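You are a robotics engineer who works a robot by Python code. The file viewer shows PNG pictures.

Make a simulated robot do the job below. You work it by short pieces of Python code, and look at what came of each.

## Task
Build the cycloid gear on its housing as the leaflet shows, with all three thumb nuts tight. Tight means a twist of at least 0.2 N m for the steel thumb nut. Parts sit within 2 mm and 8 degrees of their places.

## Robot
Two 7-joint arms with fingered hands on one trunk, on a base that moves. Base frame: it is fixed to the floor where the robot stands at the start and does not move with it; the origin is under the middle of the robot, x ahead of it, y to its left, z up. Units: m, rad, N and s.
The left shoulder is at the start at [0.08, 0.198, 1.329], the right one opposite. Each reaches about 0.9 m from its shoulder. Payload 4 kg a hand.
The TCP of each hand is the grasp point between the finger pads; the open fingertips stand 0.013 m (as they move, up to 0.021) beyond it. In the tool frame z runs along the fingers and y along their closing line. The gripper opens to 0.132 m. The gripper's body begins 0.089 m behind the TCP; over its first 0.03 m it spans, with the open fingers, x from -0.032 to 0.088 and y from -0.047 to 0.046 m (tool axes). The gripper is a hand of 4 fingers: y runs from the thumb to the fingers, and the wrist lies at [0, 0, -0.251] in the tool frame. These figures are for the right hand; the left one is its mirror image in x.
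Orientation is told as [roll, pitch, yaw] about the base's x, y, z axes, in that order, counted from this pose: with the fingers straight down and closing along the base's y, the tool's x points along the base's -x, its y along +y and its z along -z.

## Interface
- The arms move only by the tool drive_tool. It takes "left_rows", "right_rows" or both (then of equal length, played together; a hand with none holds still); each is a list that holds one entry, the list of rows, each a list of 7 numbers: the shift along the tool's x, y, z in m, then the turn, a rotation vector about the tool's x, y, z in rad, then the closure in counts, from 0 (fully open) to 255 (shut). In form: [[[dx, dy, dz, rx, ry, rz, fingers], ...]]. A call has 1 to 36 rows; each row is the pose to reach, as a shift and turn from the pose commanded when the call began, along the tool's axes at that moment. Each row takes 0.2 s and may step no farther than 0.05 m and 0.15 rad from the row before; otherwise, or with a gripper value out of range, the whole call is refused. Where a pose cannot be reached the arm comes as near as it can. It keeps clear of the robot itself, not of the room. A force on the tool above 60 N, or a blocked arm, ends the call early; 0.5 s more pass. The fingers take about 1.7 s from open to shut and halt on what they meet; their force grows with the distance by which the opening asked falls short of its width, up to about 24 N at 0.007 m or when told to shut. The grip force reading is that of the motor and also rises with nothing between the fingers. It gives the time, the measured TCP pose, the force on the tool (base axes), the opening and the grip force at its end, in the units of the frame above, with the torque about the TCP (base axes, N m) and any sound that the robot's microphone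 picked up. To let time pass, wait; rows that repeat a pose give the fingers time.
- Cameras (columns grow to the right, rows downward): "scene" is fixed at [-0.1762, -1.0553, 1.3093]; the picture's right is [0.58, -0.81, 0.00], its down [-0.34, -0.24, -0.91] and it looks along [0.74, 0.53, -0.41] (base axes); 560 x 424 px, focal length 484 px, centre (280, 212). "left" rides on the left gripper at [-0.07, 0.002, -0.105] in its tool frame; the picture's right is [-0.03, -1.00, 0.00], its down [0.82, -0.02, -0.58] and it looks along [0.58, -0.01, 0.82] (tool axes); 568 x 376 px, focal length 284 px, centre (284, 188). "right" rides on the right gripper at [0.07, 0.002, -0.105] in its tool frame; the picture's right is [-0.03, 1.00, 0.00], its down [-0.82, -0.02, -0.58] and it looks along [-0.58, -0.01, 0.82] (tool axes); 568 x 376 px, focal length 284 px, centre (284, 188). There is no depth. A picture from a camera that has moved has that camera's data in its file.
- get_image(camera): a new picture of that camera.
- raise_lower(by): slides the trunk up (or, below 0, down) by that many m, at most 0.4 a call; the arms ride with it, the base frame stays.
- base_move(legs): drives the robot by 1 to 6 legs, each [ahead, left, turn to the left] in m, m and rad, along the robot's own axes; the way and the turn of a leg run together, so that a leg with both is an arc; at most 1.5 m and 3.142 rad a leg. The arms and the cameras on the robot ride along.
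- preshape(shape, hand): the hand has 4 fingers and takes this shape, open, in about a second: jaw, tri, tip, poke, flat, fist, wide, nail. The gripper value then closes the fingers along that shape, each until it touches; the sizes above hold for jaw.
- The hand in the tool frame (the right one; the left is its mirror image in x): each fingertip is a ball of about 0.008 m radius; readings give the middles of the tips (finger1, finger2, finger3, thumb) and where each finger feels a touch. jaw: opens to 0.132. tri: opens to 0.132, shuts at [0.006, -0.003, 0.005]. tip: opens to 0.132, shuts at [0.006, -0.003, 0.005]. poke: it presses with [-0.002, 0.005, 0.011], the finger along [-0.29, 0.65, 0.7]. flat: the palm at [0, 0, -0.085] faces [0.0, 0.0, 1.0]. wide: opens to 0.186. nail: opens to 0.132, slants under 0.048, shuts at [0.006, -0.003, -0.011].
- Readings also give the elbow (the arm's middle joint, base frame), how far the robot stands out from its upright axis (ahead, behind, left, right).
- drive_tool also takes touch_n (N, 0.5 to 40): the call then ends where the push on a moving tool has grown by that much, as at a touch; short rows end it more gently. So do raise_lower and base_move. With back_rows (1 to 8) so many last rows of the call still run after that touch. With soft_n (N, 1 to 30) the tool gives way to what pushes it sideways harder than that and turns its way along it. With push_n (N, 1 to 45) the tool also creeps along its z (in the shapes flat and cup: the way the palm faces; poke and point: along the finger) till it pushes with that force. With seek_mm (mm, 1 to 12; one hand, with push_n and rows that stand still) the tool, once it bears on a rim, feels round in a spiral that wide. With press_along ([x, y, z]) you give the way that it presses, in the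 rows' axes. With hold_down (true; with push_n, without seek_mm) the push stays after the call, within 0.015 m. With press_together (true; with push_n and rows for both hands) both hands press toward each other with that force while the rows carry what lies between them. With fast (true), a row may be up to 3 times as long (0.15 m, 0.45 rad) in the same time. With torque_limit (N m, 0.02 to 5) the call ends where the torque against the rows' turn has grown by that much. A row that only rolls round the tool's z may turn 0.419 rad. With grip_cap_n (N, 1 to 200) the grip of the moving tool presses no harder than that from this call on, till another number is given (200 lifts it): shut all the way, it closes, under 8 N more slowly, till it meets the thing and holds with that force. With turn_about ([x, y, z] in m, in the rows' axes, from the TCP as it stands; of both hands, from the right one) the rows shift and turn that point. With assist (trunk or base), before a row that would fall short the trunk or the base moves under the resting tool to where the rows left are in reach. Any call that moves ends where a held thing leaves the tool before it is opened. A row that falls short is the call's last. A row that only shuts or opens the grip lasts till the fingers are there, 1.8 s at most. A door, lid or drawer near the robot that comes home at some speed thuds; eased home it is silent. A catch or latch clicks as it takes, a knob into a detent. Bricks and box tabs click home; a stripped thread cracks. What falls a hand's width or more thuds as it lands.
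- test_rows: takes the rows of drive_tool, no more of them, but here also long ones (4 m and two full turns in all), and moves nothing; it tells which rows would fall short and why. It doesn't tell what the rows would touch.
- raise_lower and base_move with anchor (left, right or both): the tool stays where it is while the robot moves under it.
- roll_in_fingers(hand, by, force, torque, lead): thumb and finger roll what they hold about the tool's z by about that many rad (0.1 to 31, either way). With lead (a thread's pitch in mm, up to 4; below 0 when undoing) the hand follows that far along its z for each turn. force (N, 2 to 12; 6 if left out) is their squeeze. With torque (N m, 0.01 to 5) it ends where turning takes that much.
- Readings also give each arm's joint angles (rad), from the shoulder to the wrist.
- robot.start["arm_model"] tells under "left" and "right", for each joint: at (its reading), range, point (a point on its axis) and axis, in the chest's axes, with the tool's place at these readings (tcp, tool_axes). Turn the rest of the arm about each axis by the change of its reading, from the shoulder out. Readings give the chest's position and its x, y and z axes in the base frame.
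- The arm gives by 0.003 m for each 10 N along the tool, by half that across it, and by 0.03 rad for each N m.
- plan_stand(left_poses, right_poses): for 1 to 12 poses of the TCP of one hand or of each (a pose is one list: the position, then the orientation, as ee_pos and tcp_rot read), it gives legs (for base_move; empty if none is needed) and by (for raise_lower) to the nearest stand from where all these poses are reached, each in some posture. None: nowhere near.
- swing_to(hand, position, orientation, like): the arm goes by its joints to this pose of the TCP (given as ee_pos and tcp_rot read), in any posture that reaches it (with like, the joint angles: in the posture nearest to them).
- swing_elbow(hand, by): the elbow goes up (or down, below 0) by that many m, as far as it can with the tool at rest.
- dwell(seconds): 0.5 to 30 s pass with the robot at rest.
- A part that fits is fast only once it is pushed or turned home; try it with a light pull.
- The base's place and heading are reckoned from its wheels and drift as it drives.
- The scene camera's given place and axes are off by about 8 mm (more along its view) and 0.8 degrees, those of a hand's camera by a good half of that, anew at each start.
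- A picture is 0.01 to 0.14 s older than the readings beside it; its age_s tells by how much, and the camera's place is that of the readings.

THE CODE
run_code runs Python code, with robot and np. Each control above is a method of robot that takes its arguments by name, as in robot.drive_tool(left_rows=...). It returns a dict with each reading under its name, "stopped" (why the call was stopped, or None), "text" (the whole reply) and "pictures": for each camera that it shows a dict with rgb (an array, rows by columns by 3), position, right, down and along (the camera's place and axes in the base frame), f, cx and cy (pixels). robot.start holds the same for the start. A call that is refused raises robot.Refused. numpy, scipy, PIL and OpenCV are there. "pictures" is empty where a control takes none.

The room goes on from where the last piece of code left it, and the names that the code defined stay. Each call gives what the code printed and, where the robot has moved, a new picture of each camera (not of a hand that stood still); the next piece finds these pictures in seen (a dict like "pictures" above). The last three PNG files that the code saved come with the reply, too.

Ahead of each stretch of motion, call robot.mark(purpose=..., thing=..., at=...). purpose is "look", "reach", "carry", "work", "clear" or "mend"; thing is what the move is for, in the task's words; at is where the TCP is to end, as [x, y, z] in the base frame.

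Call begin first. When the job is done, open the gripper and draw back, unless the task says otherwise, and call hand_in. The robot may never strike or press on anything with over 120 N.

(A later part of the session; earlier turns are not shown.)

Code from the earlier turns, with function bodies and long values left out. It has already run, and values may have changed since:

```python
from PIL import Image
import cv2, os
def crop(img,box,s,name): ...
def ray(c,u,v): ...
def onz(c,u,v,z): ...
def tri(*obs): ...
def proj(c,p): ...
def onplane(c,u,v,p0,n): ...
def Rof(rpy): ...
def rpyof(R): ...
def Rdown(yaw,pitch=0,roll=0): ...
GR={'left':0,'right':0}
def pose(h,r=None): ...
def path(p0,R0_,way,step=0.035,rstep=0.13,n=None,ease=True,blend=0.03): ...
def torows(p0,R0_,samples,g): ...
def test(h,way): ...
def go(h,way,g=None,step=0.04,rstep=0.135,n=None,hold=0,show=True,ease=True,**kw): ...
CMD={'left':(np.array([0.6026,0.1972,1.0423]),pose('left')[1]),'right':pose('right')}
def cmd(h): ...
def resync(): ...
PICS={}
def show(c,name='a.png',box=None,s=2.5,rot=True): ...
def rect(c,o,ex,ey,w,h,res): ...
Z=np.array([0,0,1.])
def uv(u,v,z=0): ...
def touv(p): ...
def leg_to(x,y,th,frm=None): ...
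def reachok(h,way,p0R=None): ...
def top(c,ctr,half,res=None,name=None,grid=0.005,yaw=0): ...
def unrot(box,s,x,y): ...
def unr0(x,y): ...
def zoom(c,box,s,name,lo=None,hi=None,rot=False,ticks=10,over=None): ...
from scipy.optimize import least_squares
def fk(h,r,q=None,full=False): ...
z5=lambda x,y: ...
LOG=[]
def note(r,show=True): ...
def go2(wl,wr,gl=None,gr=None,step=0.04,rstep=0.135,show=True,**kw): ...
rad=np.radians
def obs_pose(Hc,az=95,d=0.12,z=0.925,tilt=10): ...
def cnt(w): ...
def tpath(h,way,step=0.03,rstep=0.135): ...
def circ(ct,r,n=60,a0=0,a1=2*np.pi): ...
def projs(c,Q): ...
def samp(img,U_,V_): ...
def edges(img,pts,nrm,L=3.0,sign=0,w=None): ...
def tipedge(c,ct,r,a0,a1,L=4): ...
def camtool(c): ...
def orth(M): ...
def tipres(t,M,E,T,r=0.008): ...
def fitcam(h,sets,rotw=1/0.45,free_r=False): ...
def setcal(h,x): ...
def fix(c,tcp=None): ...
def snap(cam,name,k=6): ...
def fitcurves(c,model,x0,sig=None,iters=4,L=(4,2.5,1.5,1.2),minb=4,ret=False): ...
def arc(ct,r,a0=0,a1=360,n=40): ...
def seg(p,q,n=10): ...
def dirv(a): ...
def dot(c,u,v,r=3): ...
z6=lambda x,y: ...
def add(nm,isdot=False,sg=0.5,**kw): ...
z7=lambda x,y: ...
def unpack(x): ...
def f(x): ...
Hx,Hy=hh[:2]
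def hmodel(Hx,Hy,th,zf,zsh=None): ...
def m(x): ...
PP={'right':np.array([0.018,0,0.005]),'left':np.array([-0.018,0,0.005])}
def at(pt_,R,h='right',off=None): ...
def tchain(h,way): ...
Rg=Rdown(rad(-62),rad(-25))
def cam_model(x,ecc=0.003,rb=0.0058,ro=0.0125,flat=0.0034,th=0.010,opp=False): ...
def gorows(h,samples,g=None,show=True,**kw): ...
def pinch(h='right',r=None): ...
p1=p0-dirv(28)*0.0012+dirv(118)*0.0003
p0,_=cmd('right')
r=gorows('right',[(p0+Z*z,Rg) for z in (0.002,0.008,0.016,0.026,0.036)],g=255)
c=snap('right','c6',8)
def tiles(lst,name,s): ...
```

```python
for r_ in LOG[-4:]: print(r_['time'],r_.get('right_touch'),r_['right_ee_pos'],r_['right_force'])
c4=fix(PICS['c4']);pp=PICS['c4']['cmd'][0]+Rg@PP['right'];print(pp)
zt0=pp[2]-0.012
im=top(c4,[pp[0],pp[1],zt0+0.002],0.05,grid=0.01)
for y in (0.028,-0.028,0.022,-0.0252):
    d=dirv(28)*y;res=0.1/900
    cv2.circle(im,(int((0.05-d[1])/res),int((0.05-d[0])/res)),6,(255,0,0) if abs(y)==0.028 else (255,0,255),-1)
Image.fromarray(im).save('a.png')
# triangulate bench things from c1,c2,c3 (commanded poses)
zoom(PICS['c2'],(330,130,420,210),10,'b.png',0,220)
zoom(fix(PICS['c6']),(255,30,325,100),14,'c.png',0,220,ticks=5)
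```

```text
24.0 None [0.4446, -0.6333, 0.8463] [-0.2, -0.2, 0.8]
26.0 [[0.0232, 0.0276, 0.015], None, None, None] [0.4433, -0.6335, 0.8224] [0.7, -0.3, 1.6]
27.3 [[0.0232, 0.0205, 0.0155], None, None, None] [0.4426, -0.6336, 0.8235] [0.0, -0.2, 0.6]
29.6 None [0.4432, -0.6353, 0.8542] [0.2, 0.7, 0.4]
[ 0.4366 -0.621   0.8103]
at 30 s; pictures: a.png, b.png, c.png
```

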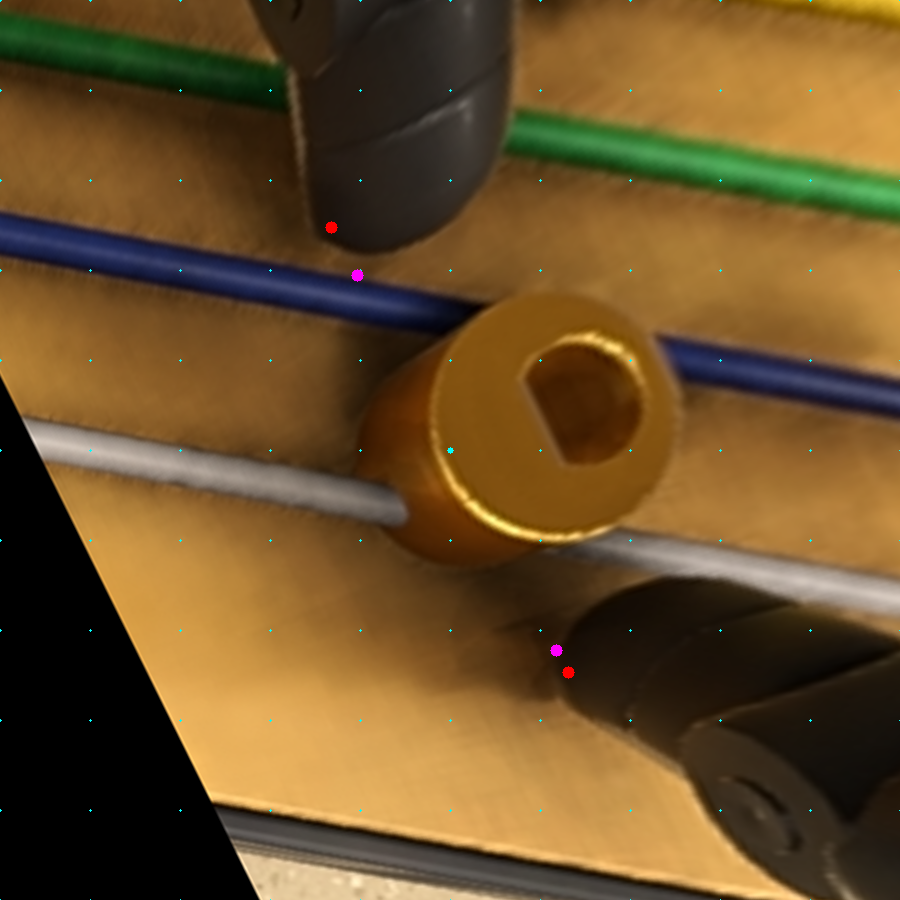

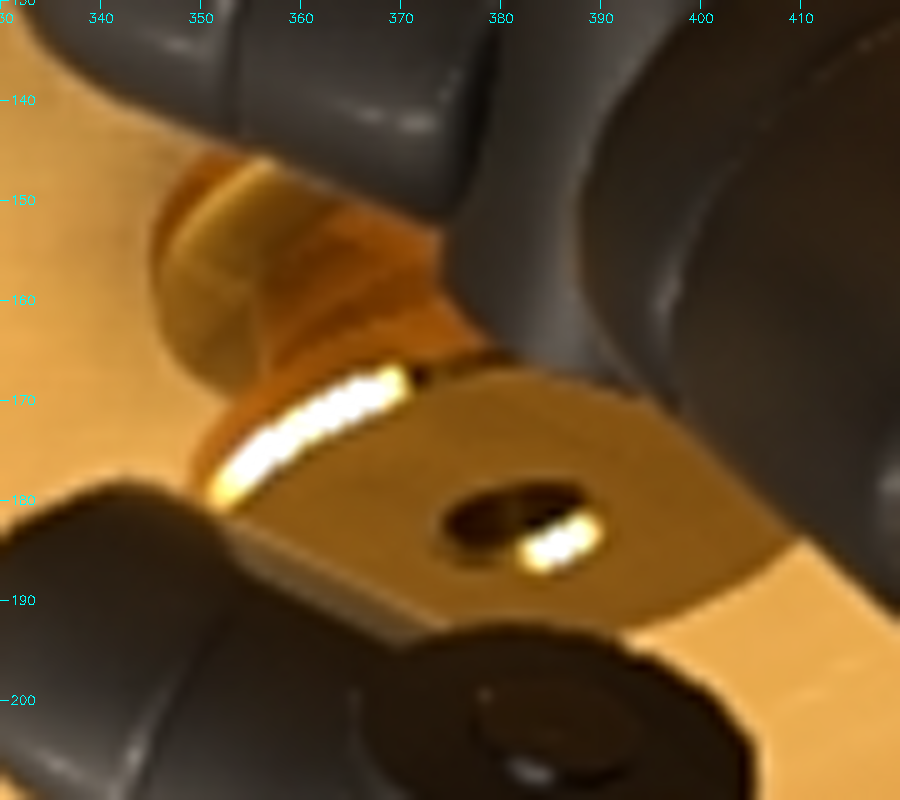

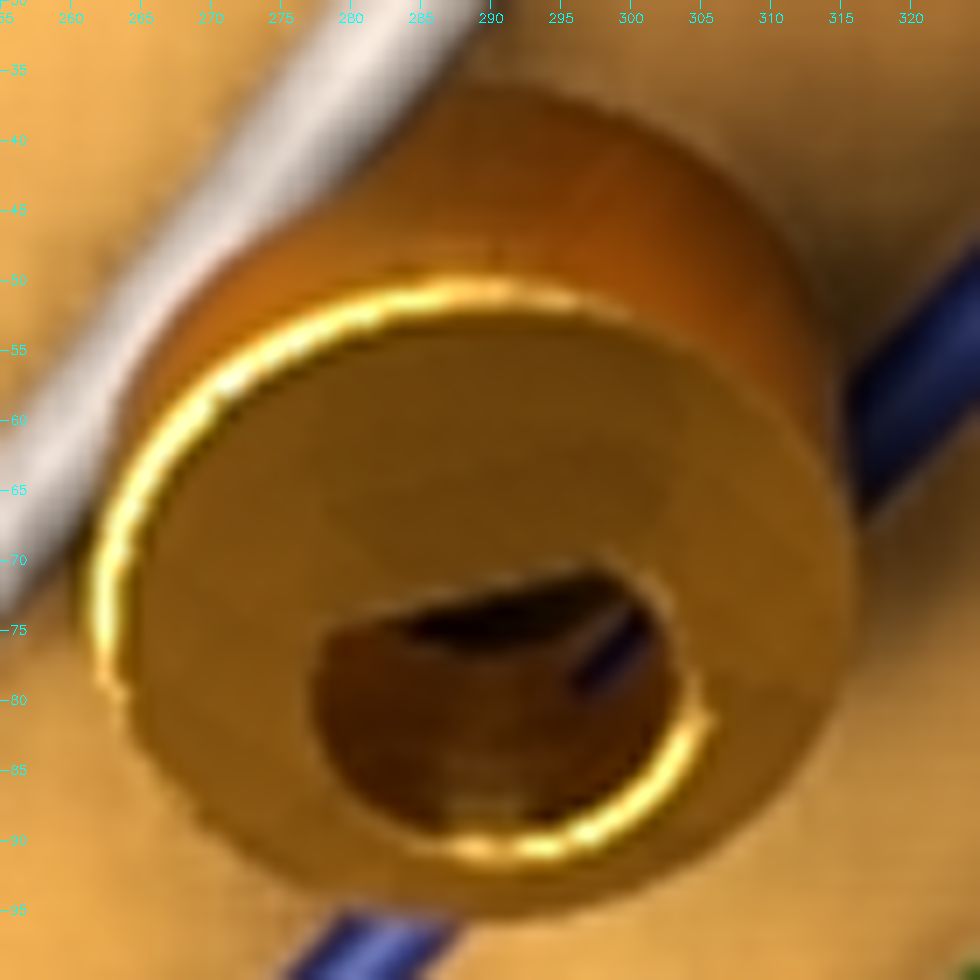

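```python
c=fix(PICS['c6']);ztop=0.8085
ct=onz(c,288.7,74.6,ztop);a,b=onz(c,279,75,ztop),onz(c,299,70.3,ztop)
fd=np.degrees(np.arctan2(*(b-a)[[1,0]]))+90;print(ct,fd,np.linalg.norm(onz(c,261.3,73,ztop)-onz(c,316,72,ztop)))
zoom(c,(255,30,325,100),12,'b.png',0,220,ticks=5,over=[(projs(c,cam_model([*ct,fd])),(0,0,255))])
PN={'right':np.array([0.018,0,-0.011]),'left':np.array([-0.018,0,-0.011])}
Rg=Rdown(rad(-62),rad(-15))
tp=at([ct[0],ct[1],0.826],Rg,off=PN['right'])
if reachok('right',[tp]):
    robot.mark(purpose='mend',thing='brass cam',at=at([ct[0],ct[1],0.808],Rg,off=PN['right'])[0].tolist())
    r=note(robot.preshape(shape='nail',hand='right'),False);GR['right']=0
    r=go('right',[tp],g=cnt(0.037),n=8,hold=1)
    print(r['right_fingertips'])
    c=snap('right','c7',8)
    zoom(c,(180,50,380,250),5,'a.png',0,220,over=[(projs(c,cam_model([*ct,fd])),(0,0,255))])
```

```text
[ 0.4418 -0.6238  0.8085] 131.76569313228651 0.025337546560016886
t 32.9 stopped None base [0.2119, -0.0581, -0.162]
  left [0.6663 0.1487 0.9223] [-0.004  0.17   1.659] F [-0.1, -0.9, 0.2] T [0.03, 0.01, -0.02] w 0.1319 g 0.1
  right [ 0.4516 -0.6409  0.8197] [ 0.008 -0.262 -1.082] F [0.8, -0.3, 0.6] T [-0.02, 0.0, -0.01] w 0.0364 g 0.1
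[[0.0183, 0.0262, -0.011], [-0.018, 0.0259, -0.011], [-0.0186, -0.0256, -0.0113], [0.0177, -0.0285, -0.0105]]
at 33 s; pictures: scene, right, b.png, a.png
```

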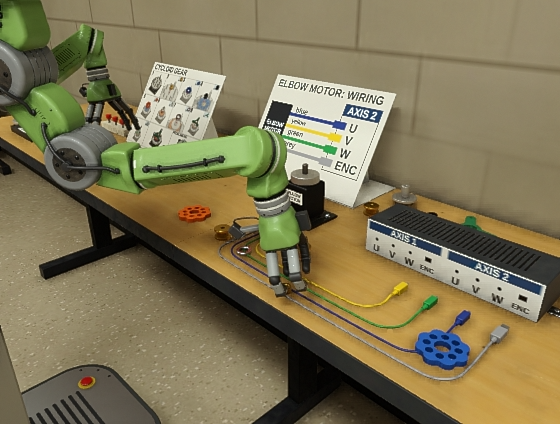

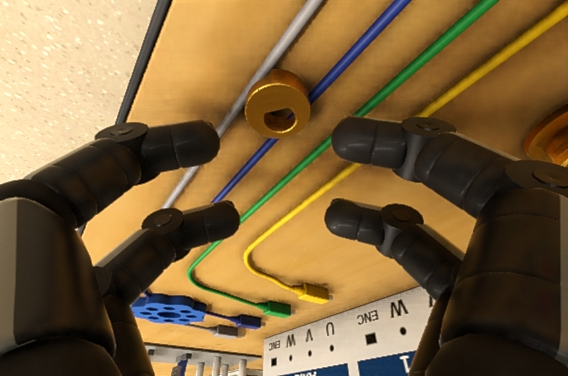

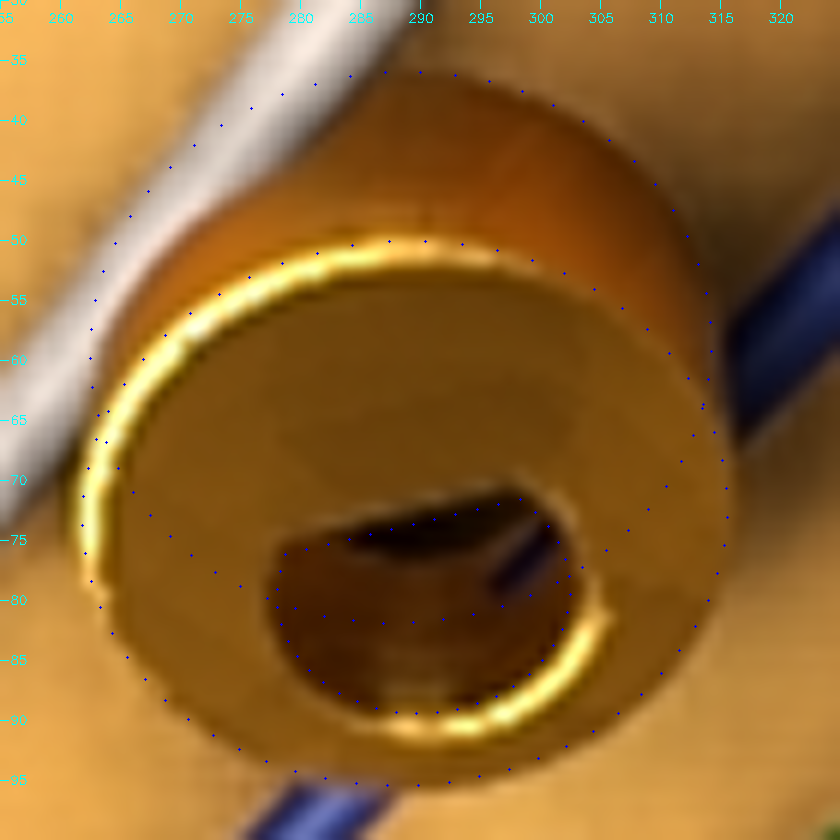

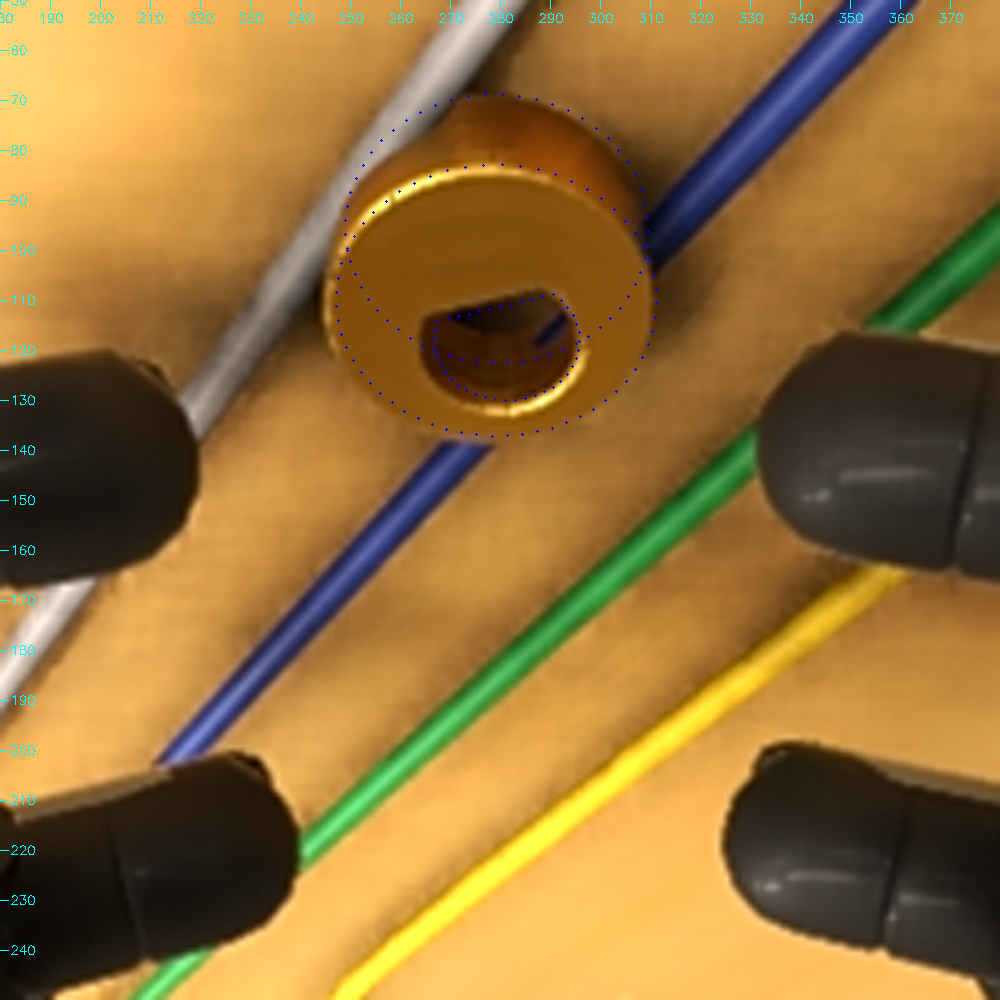

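```python
cg=ct+dirv(-62)*0.0003
zs=[0.822,0.817,0.813,0.8108,0.8096,0.8086,0.8076,0.8066,0.8056,0.8046]
sm=[at([cg[0],cg[1],z],Rg,off=PN['right']) for z in zs]
r=gorows('right',sm,touch_n=2.5)
print(r.get('right_touch'),r['right_fingertips'])
p,R=pose('right');print(p+R@PN['right'])
c=snap('right','c8',6)
pp=cmd('right')[0]+Rg@PN['right']
for dz in (-0.001,0,0.001):
    z=pp[2]+dz;print(dz,projs(c,cam_model([pp[0],pp[1],z,fd]))[:60].min(0),projs(c,cam_model([pp[0],pp[1],z,fd]))[:60].max(0))
zoom(c,(200,80,360,190),8,'a.png',0,220,ticks=5,over=[(projs(c,cam_model([pp[0],pp[1],pp[2],fd])),(0,0,255))])
```

```text
t 34.8 stopped stopped in row 7 (right hand): the force on the tool changed by as much as was asked; the commanded pose now lies on the row's line, as far along as the tool got base [0.2119, -0.0581, -0.162]
  left [0.6663 0.1487 0.9223] [-0.002  0.17   1.659] F [0.2, -0.1, 0.2] T [-0.01, -0.01, 0.0] w 0.1319 g 0.1
  right [ 0.4509 -0.6422  0.8029] [ 0.008 -0.262 -1.082] F [0.2, 0.2, 2.1] T [0.08, -0.01, 0.02] w 0.0371 g 0.0
  > stopped in row 7 (right hand): the force on the tool changed by as much as was asked; the commanded pose now lies on the row's line, as far along as the tool got
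[[0.0232, 0.0223, -0.003], None, None, None] [[0.0185, 0.0271, -0.0111], [-0.018, 0.0259, -0.011], [-0.0186, -0.0256, -0.0113], [0.0183, -0.0271, -0.0102]]
[ 0.4413 -0.6244  0.8089]
-0.001 [243.4788 110.3407] [314.3285 164.971 ]
0 [243.2306 112.2099] [314.537 166.831]
0.001 [242.9793 114.1057] [314.7483 168.7127]
at 35 s; pictures: scene, right, a.png
```

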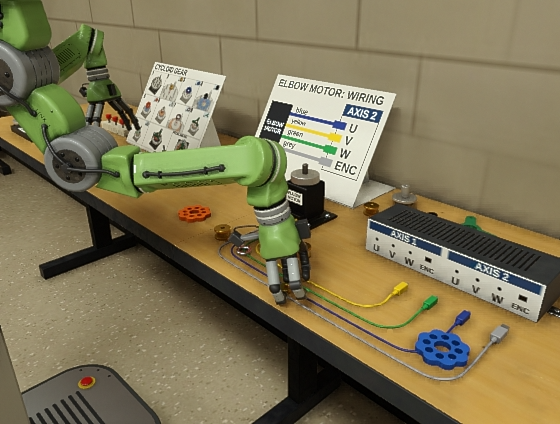

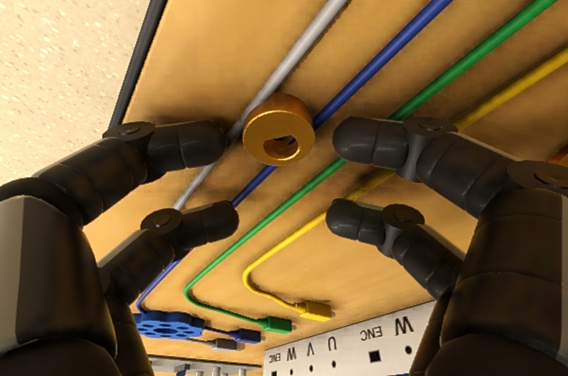

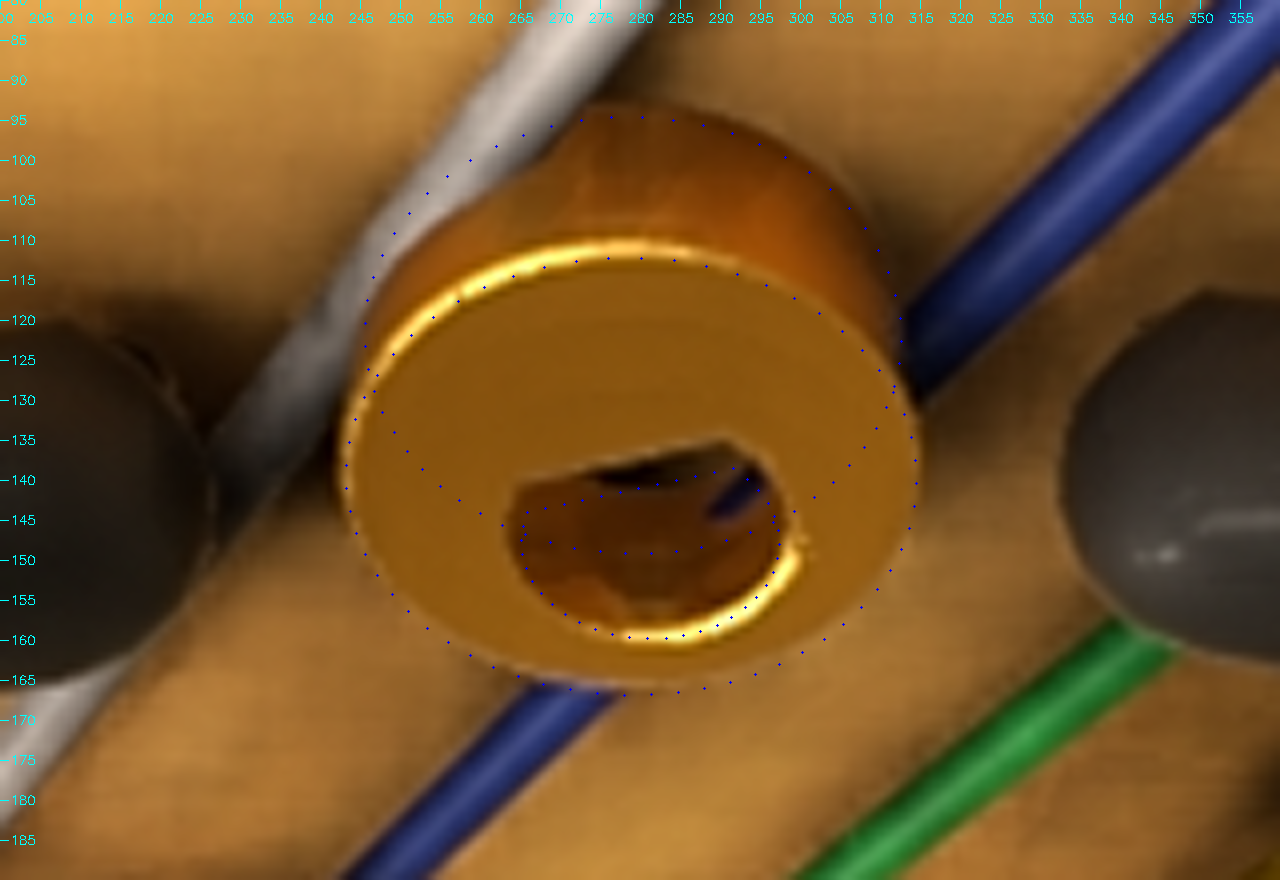

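```python
p0,_=cmd('right');p1=p0+dirv(118)*0.0012
dn=lambda R:[float(x) for x in R.T@(-Z)]
r=gorows('right',[(p1,Rg),(p1,Rg),(p1,Rg)],g=[cnt(0.037),255,255],grip_cap_n=5,push_n=3,press_along=dn(Rg))
print(r.get('right_touch'),r['right_fingertips'])
c=snap('right','c9',4)
zoom(c,(180,70,380,240),6,'a.png',0,220)
```

```text
t 36.7 stopped None base [0.2119, -0.0581, -0.162]
  left [0.6662 0.1489 0.9223] [-0.004  0.17   1.657] F [0.2, -0.3, -0.6] T [0.0, 0.01, -0.02] w 0.1319 g 0.1
  right [ 0.4509 -0.6403  0.8026] [ 0.004 -0.262 -1.083] F [-0.1, -0.8, 1.9] T [-0.01, 0.01, -0.01] w 0.0124 g 5.0
[[0.018, 0.0109, -0.0112], None, None, [0.0224, -0.0151, -0.0052]] [[0.0182, 0.0186, -0.0111], [-0.0183, 0.0064, -0.0097], [-0.0177, -0.0067, -0.0093], [0.0175, -0.0199, -0.0113]]
at 37 s; pictures: scene, right, a.png
```

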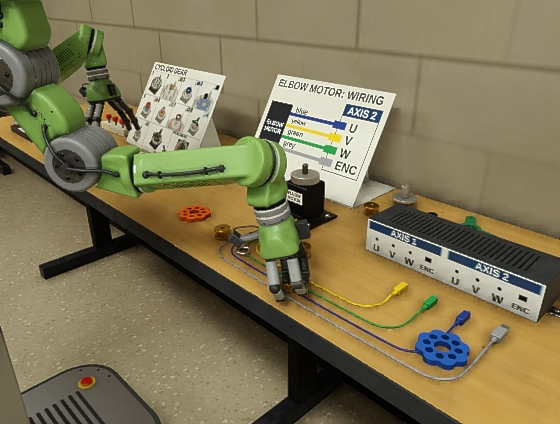

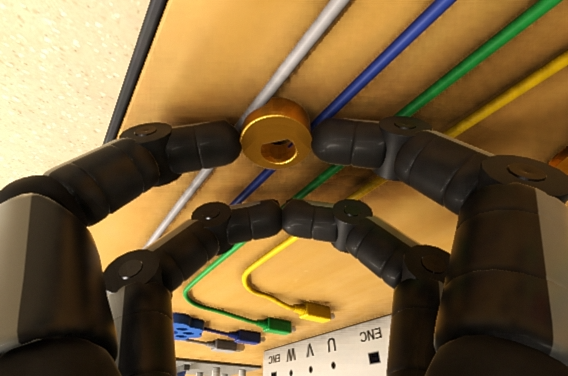

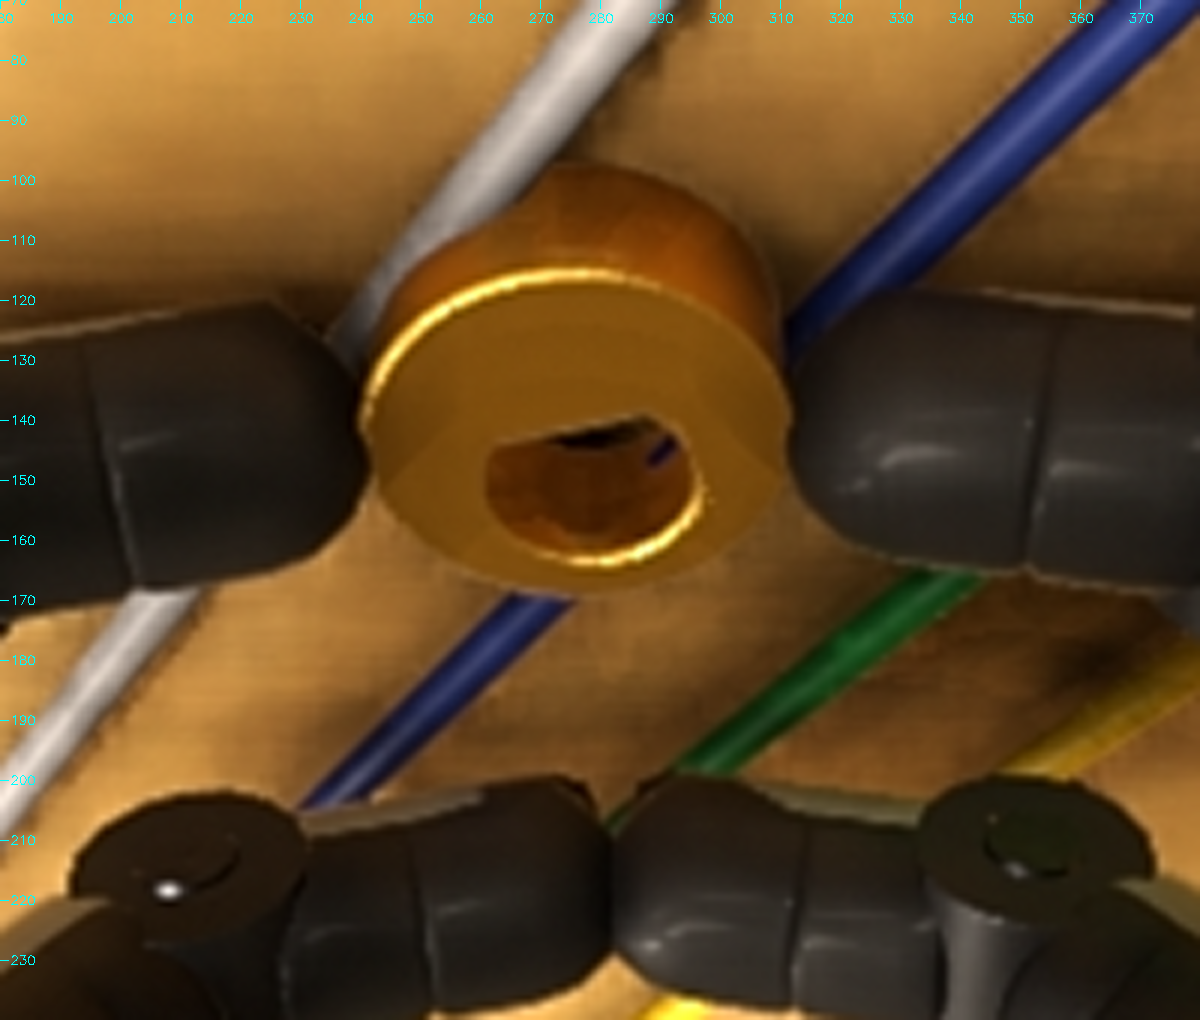

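```python
p0,_=cmd('right');CMD['right']=(p0,Rg)
robot.mark(purpose='carry',thing='brass cam',at=at([Hx,Hy,0.87],Rdown(rad(50),rad(-15)),off=PN['right'])[0].tolist())
r=gorows('right',[(p0+Z*z,Rg) for z in (0.003,0.009,0.017,0.025,0.033,0.04)],g=255)
print(r.get('right_touch'),r['right_fingertips'])
c=snap('right','c10',8)
zoom(c,(200,80,360,190),8,'a.png',0,220,ticks=5)
```

```text
t 38.4 stopped None base [0.2119, -0.0581, -0.162]
  left [0.6663 0.1487 0.9223] [-0.002  0.17   1.659] F [-0.1, 0.6, -0.2] T [0.01, 0.0, 0.03] w 0.1319 g 0.2
  right [ 0.4502 -0.6407  0.841 ] [ 0.004 -0.262 -1.083] F [0.3, -0.9, 0.4] T [-0.02, -0.01, -0.02] w 0.0102 g 2.8
[[0.0175, 0.0131, -0.0105], None, None, [0.0201, -0.0116, -0.0094]] [[0.0181, 0.019, -0.01], [-0.0179, 0.0063, -0.0117], [-0.0177, -0.0055, -0.0111], [0.0184, -0.0184, -0.01]]
at 38 s; pictures: scene, right, a.png
```

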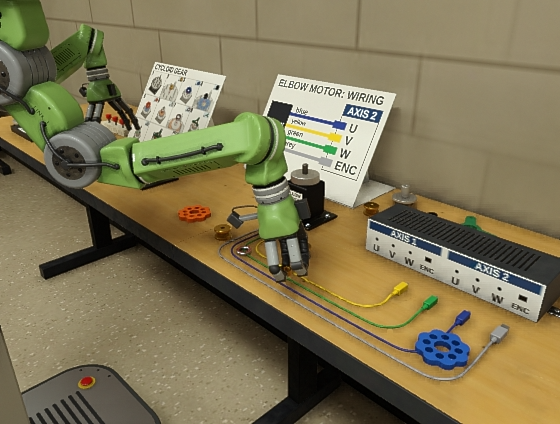

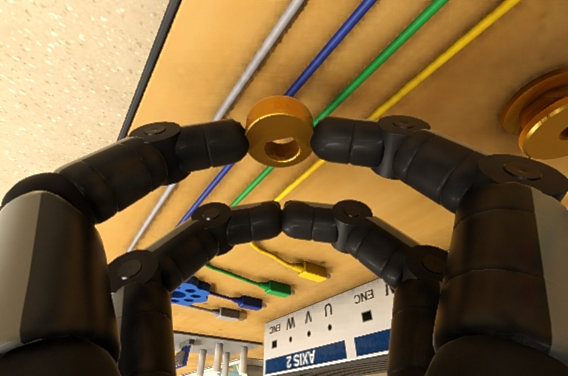

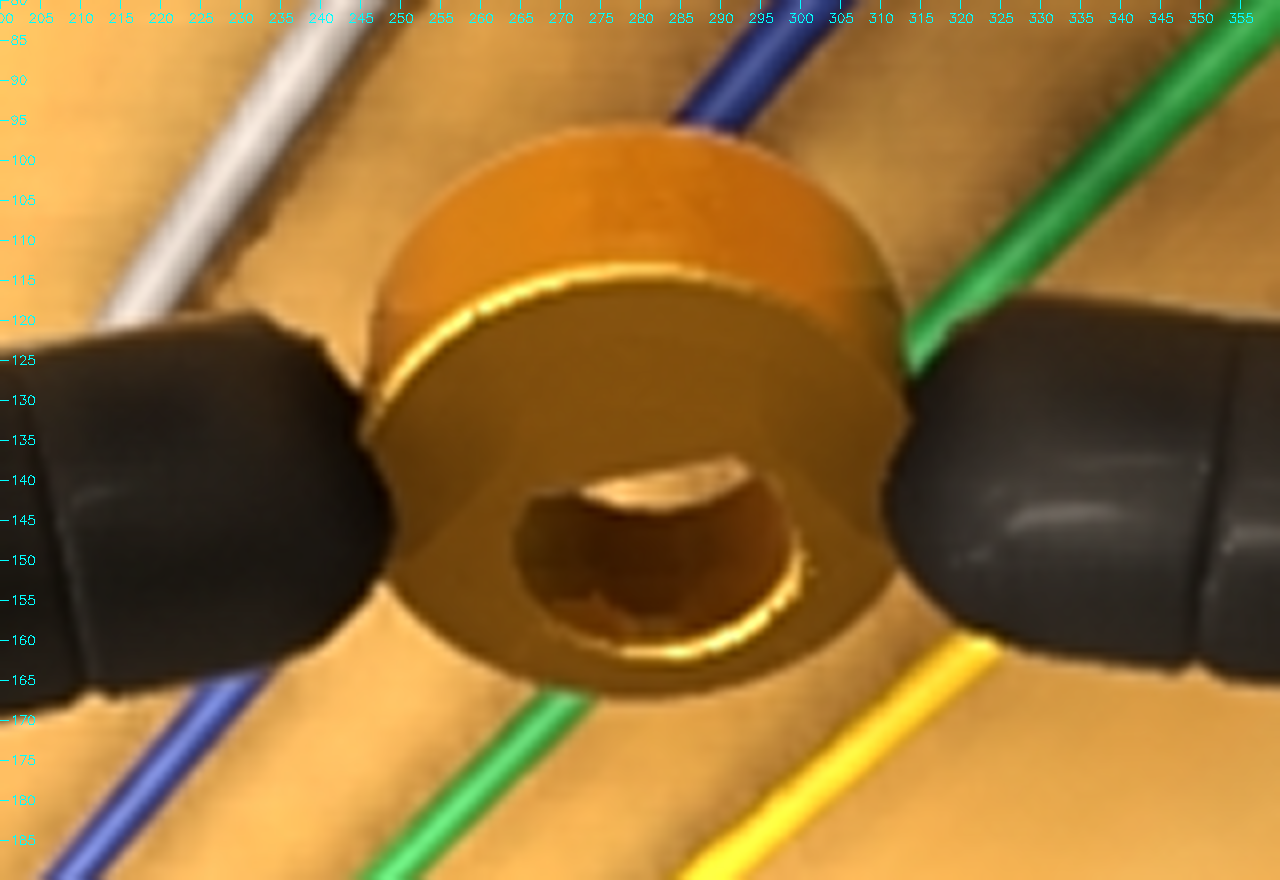

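```python
def inhand(c,u,v,dz,off):
    """point on the horizontal plane dz above the pinch point, in the tool frame"""
    p,R=c['cmd'];q=onz(c,u,v,(p+R@off)[2]+dz);return R.T@(q-p)
c=fix(PICS['c10'])
ctool=inhand(c,280.3,141.8,0.0003,PN['right']);print(ctool)
p,R=c['cmd'];cw=p+R@ctool
zoom(c,(230,85,330,180),10,'b.png',0,220,ticks=5,over=[(projs(c,cam_model([*cw,131.8])),(0,0,255))])
btool=R.T@(cw-dirv(131.8)*0.003-p)   # bore centre at the top face
Rp=Rdown(rad(51),rad(-15))
way=[at([0.47,-0.56,0.885],Rdown(rad(-50),rad(-15)),off=btool),at([0.57,-0.28,0.912],Rdown(rad(0),rad(-15)),off=btool),at([Hx-0.015,Hy-0.045,0.92],Rdown(rad(44),rad(-15)),off=btool),at([Hx,Hy,0.914],Rp,off=btool)]
print(tpath('right',way,0.035))
if 'every' in tpath('right',way,0.035)[1]:
    r=go('right',way,g=255,step=0.033)
    print(r.get('right_touch'),r['right_fingertips'])
    c=snap('right','c11',10);show(c);cl=snap('left','l11',10)
```

```text
[ 0.0183  0.0005 -0.0114]
(22, 'every row is in reach')
t 44.2 stopped None base [0.2119, -0.0581, -0.162]
  left [0.6678 0.1496 0.9225] [-0.002  0.172  1.659] F [0.0, 0.5, 0.7] T [-0.01, 0.03, 0.03] w 0.1319 g 0.0
  right [0.6849 0.0336 0.9053] [ 0.002 -0.264  0.889] F [-0.5, -0.4, 0.1] T [0.01, -0.01, -0.02] w 0.01 g 3.6
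[[0.0189, 0.0135, -0.0099], None, None, [0.0186, -0.0113, -0.011]] [[0.0181, 0.019, -0.01], [-0.0179, 0.0063, -0.0117], [-0.0177, -0.0055, -0.0111], [0.0177, -0.0183, -0.0108]]
at 44 s; pictures: scene, right, b.png, a.png
```

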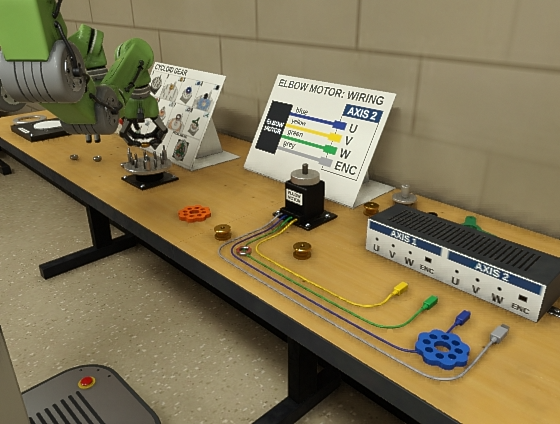

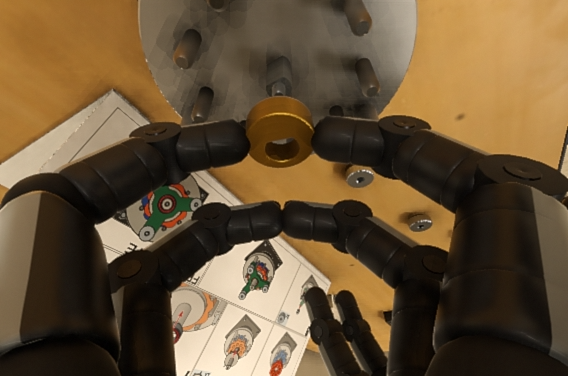

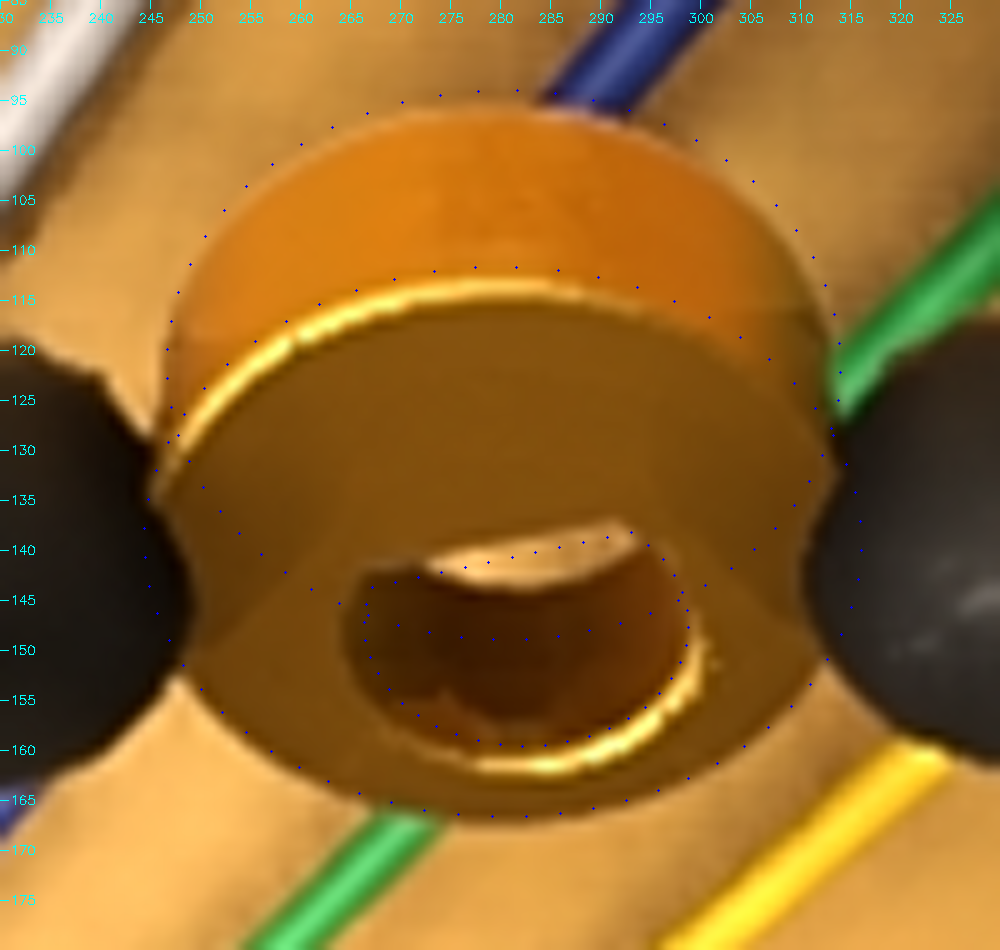

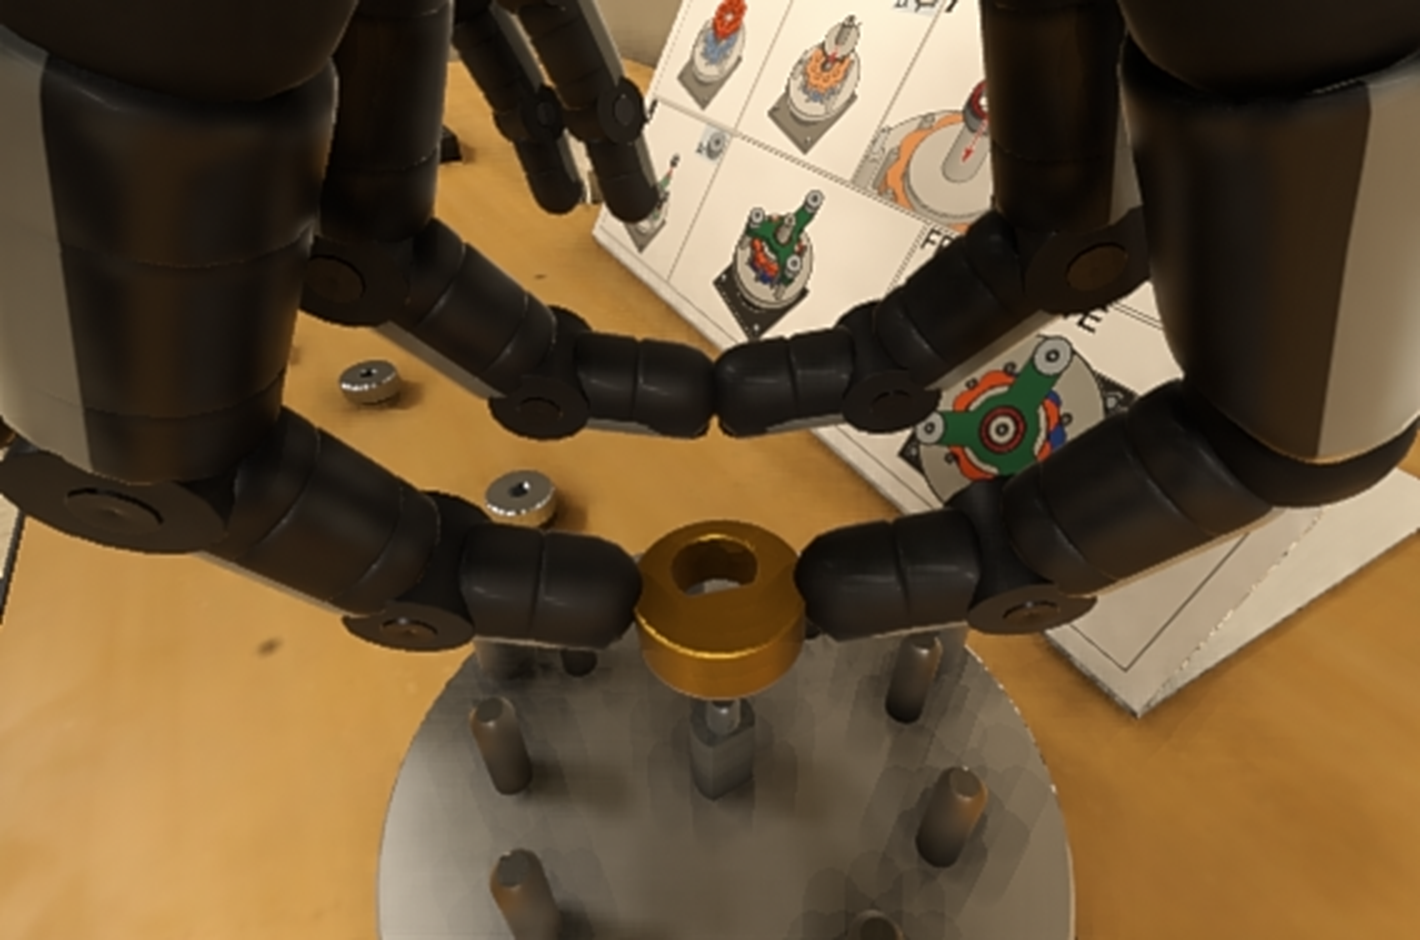

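```python
c=snap('right','c11',20)
zoom(c,(255,48,305,104),18,'a.png',40,120,ticks=5)
zoom(c,(130,0,430,180),4.5,'b.png',10,170)
zoom(cl,(200,150,360,350),5.5,'c.png',10,200)
```

```text
at 44 s; pictures: a.png, b.png, c.png
```

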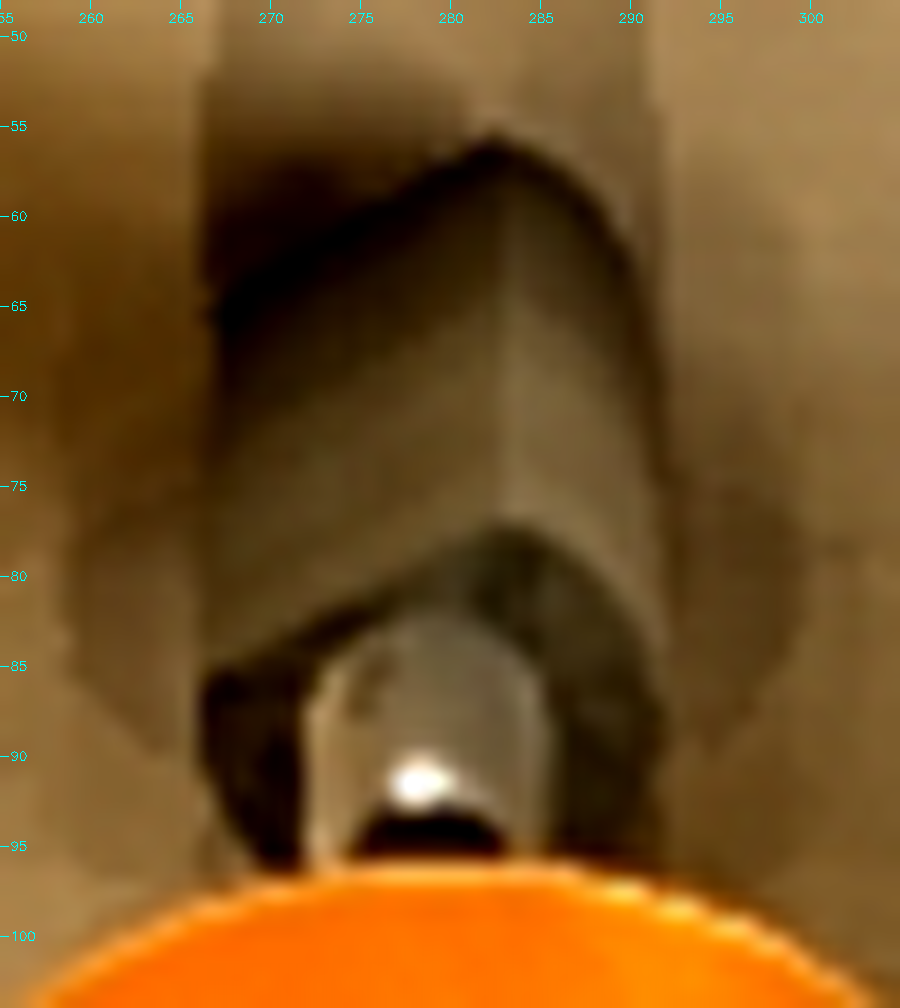

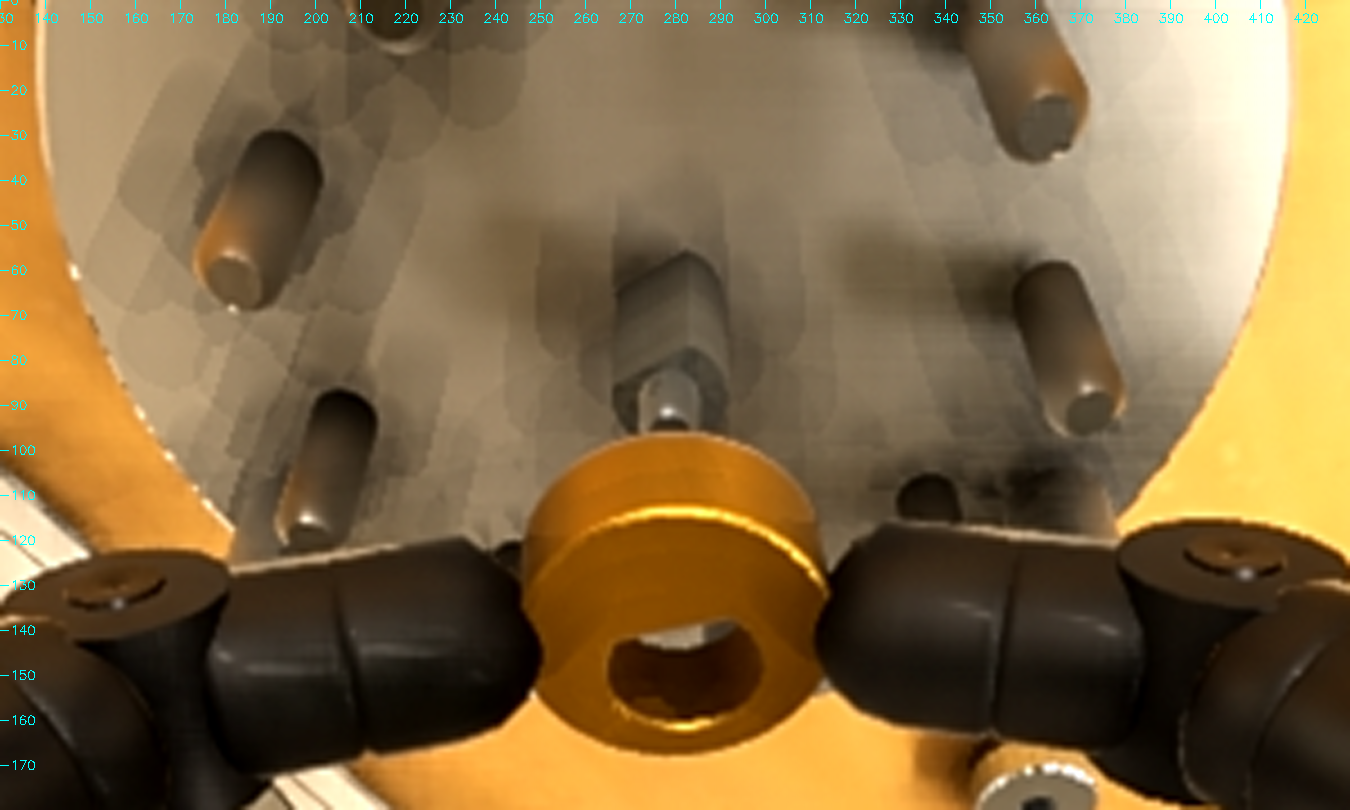

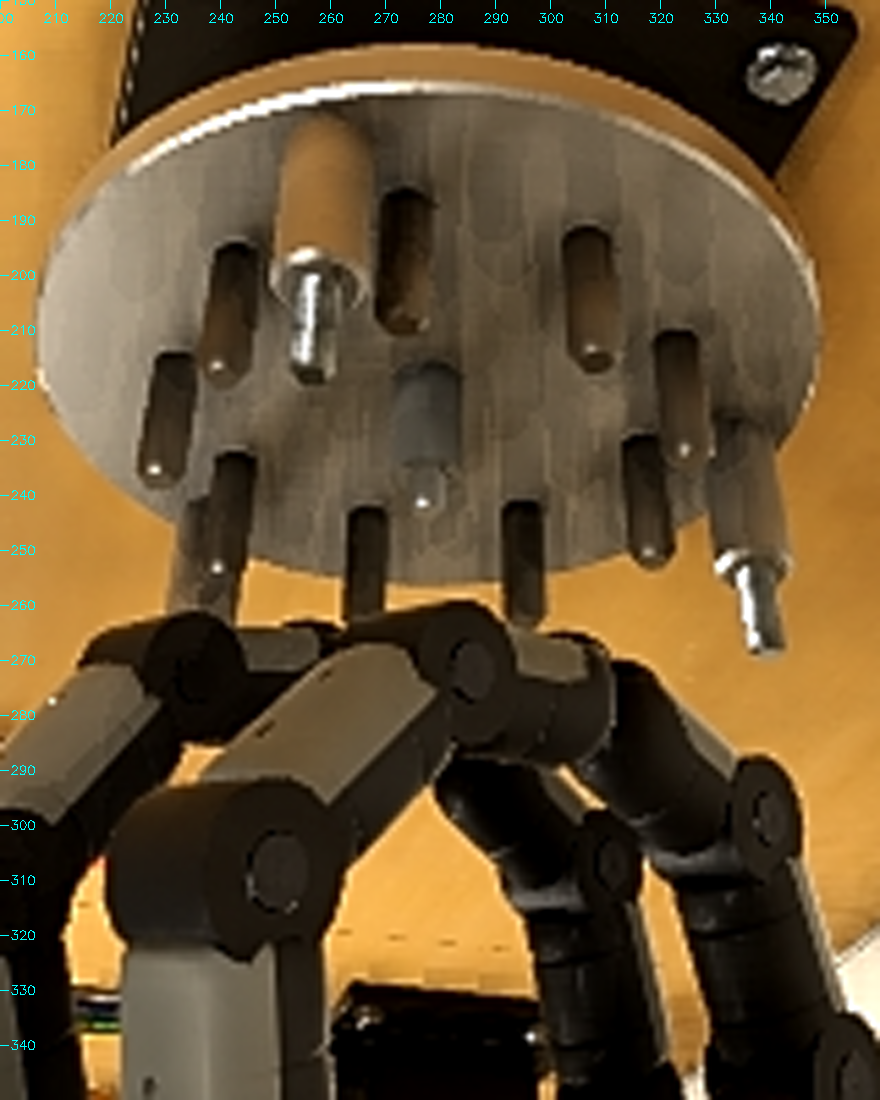

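```python
HM=dict(Rpin=0.0422,rpin=0.004,hpin=0.0228,Rpost=0.0562,rpost=0.0065,hpost=0.0263,hstud=0.0417,Rplate=0.0656,hsh=0.019,hpil=0.0255)
def azim(v): return np.degrees(np.arctan2(v[1],v[0]))
def hcurves(cam,x,pins,plate,hr=(0.003,0.012),base=True):
    ct=np.array(x[:3]);out=[]
    for a in pins:
        q=ct+HM['Rpin']*dirv(a+x[3]);d=cam['position']-q;az=azim(d);al=np.degrees(np.arccos(min(1,HM['rpin']/np.hypot(d[0],d[1]))))
        for sg in (1,-1):
            e_=q+HM['rpin']*dirv(az+sg*al);out.append((cam,*seg(e_+Z*hr[0],e_+Z*hr[1],6),0))
        if base: out.append((cam,*arc(q,HM['rpin'],az-55,az+65,8),0))
    for a0,a1 in plate: out.append((cam,*arc(ct,HM['Rplate'],a0,a1,int((a1-a0)/2.5)),0))
    return out
def hover(x):
    ct=np.array(x[:3]);L=[circ(ct,HM['Rplate'],160)]
    for k in range(9):
        q=ct+HM['Rpin']*dirv(x[3]+20+40*k);L+=[circ(q,0.004,20),circ(q+Z*HM['hpin'],0.0024,14)]
    for k in range(3):
        q=ct+HM['Rpost']*dirv(x[3]+110-120*k);L+=[circ(q+Z*HM['hpost'],0.0065,24),circ(q+Z*HM['hstud'],0.0022,14)]
    L+=[circ(ct,0.0056,24),circ(ct+Z*HM['hsh'],0.0056,24),circ(ct+Z*HM['hpil'],0.002,12)]
    return np.vstack(L)
def hfit_pts(c,obs,x0,sig=(1,1,1,100)):
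    """obs: list of (kind, angle, u, v)"""
    def P3(x,k,a):
        ct=np.array(x[:3])
        if k=='pin': return ct+HM['Rpin']*dirv(a+x[3])+Z*HM['hpin']
        if k=='stud': return ct+HM['Rpost']*dirv(a+x[3])+Z*HM['hstud']
        if k=='post': return ct+HM['Rpost']*dirv(a+x[3])+Z*HM['hpost']
        if k=='pil': return ct+Z*HM['hpil']
    s=least_squares(lambda x:np.r_[np.concatenate([proj(c,P3(x,k,a))-[u,v] for k,a,u,v in obs]),(x-x0)/np.array(sig)],np.array(x0,float),x_scale=[.01,.01,.01,1])
    return s.x,np.round(s.fun[:-4],1)
x0=np.array([Hx,Hy,0.8478,0])
for a in range(-180,180,40): print(a,proj(c,x0[:3]+HM['Rpin']*dirv(a)+Z*HM['hpin']))
x1,res=hfit_pts(c,[('pin',-60,181.6,62.7),('pin',180,362.2,27.3),('pin',140,372.2,91.3)],x0);print(x1,res)
x2=fitcurves(c,lambda x:hcurves(c,x,[-60,-20,140],[(-55,-20),(125,165)]),x1,[1,1,1,10],L=(2.5,1.5,1.2),minb=2);print(x2)
Hr=x2[0]
zoom(c,(130,0,430,180),4.5,'b.png',10,170,over=[(projs(c,hover(Hr)),(255,0,0))])
for z,A_,B_ in ((Hr[2],(267.2,64.3),(282.5,55.5)),(Hr[2]+0.019,(267,85.2),(282.6,77.0))):
    a,b=onz(c,*A_,z),onz(c,*B_,z);d=(b-a)/np.linalg.norm(b-a);print('flat normal',azim(d)+90,'len',np.linalg.norm(b-a),'dist',np.cross(d,a-Hr[:3])[2])
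top(c,Hr[:3]+Z*0.019,0.012,name='a.png',grid=0.002)
```

```text
-180 [366.1862  16.8752]
-140 [302.2701 -28.6749]
-100 [222.0415 -10.5673]
-60 [186.8998  52.2869]
-20 [202.6926 110.9321]
20 [245.205  144.3738]
60 [296.2318 150.5773]
100 [344.2058 129.9303]
140 [375.1318  82.2944]
[0.6781 0.0215 0.8522 0.2202] [ 0.1  0.   0.  -0.2 -0.1  0.2]
(array([0.6782, 0.0216, 0.8511, 0.2118]), 0.2076831913426541, 89)
flat normal 259.3494393003896 len 0.008869999209659099 dist 0.004008857345008561
flat normal 258.60013823837926 len 0.008225895025426446 dist 0.0034542411654405474
at 44 s; pictures: b.png, a.png
```

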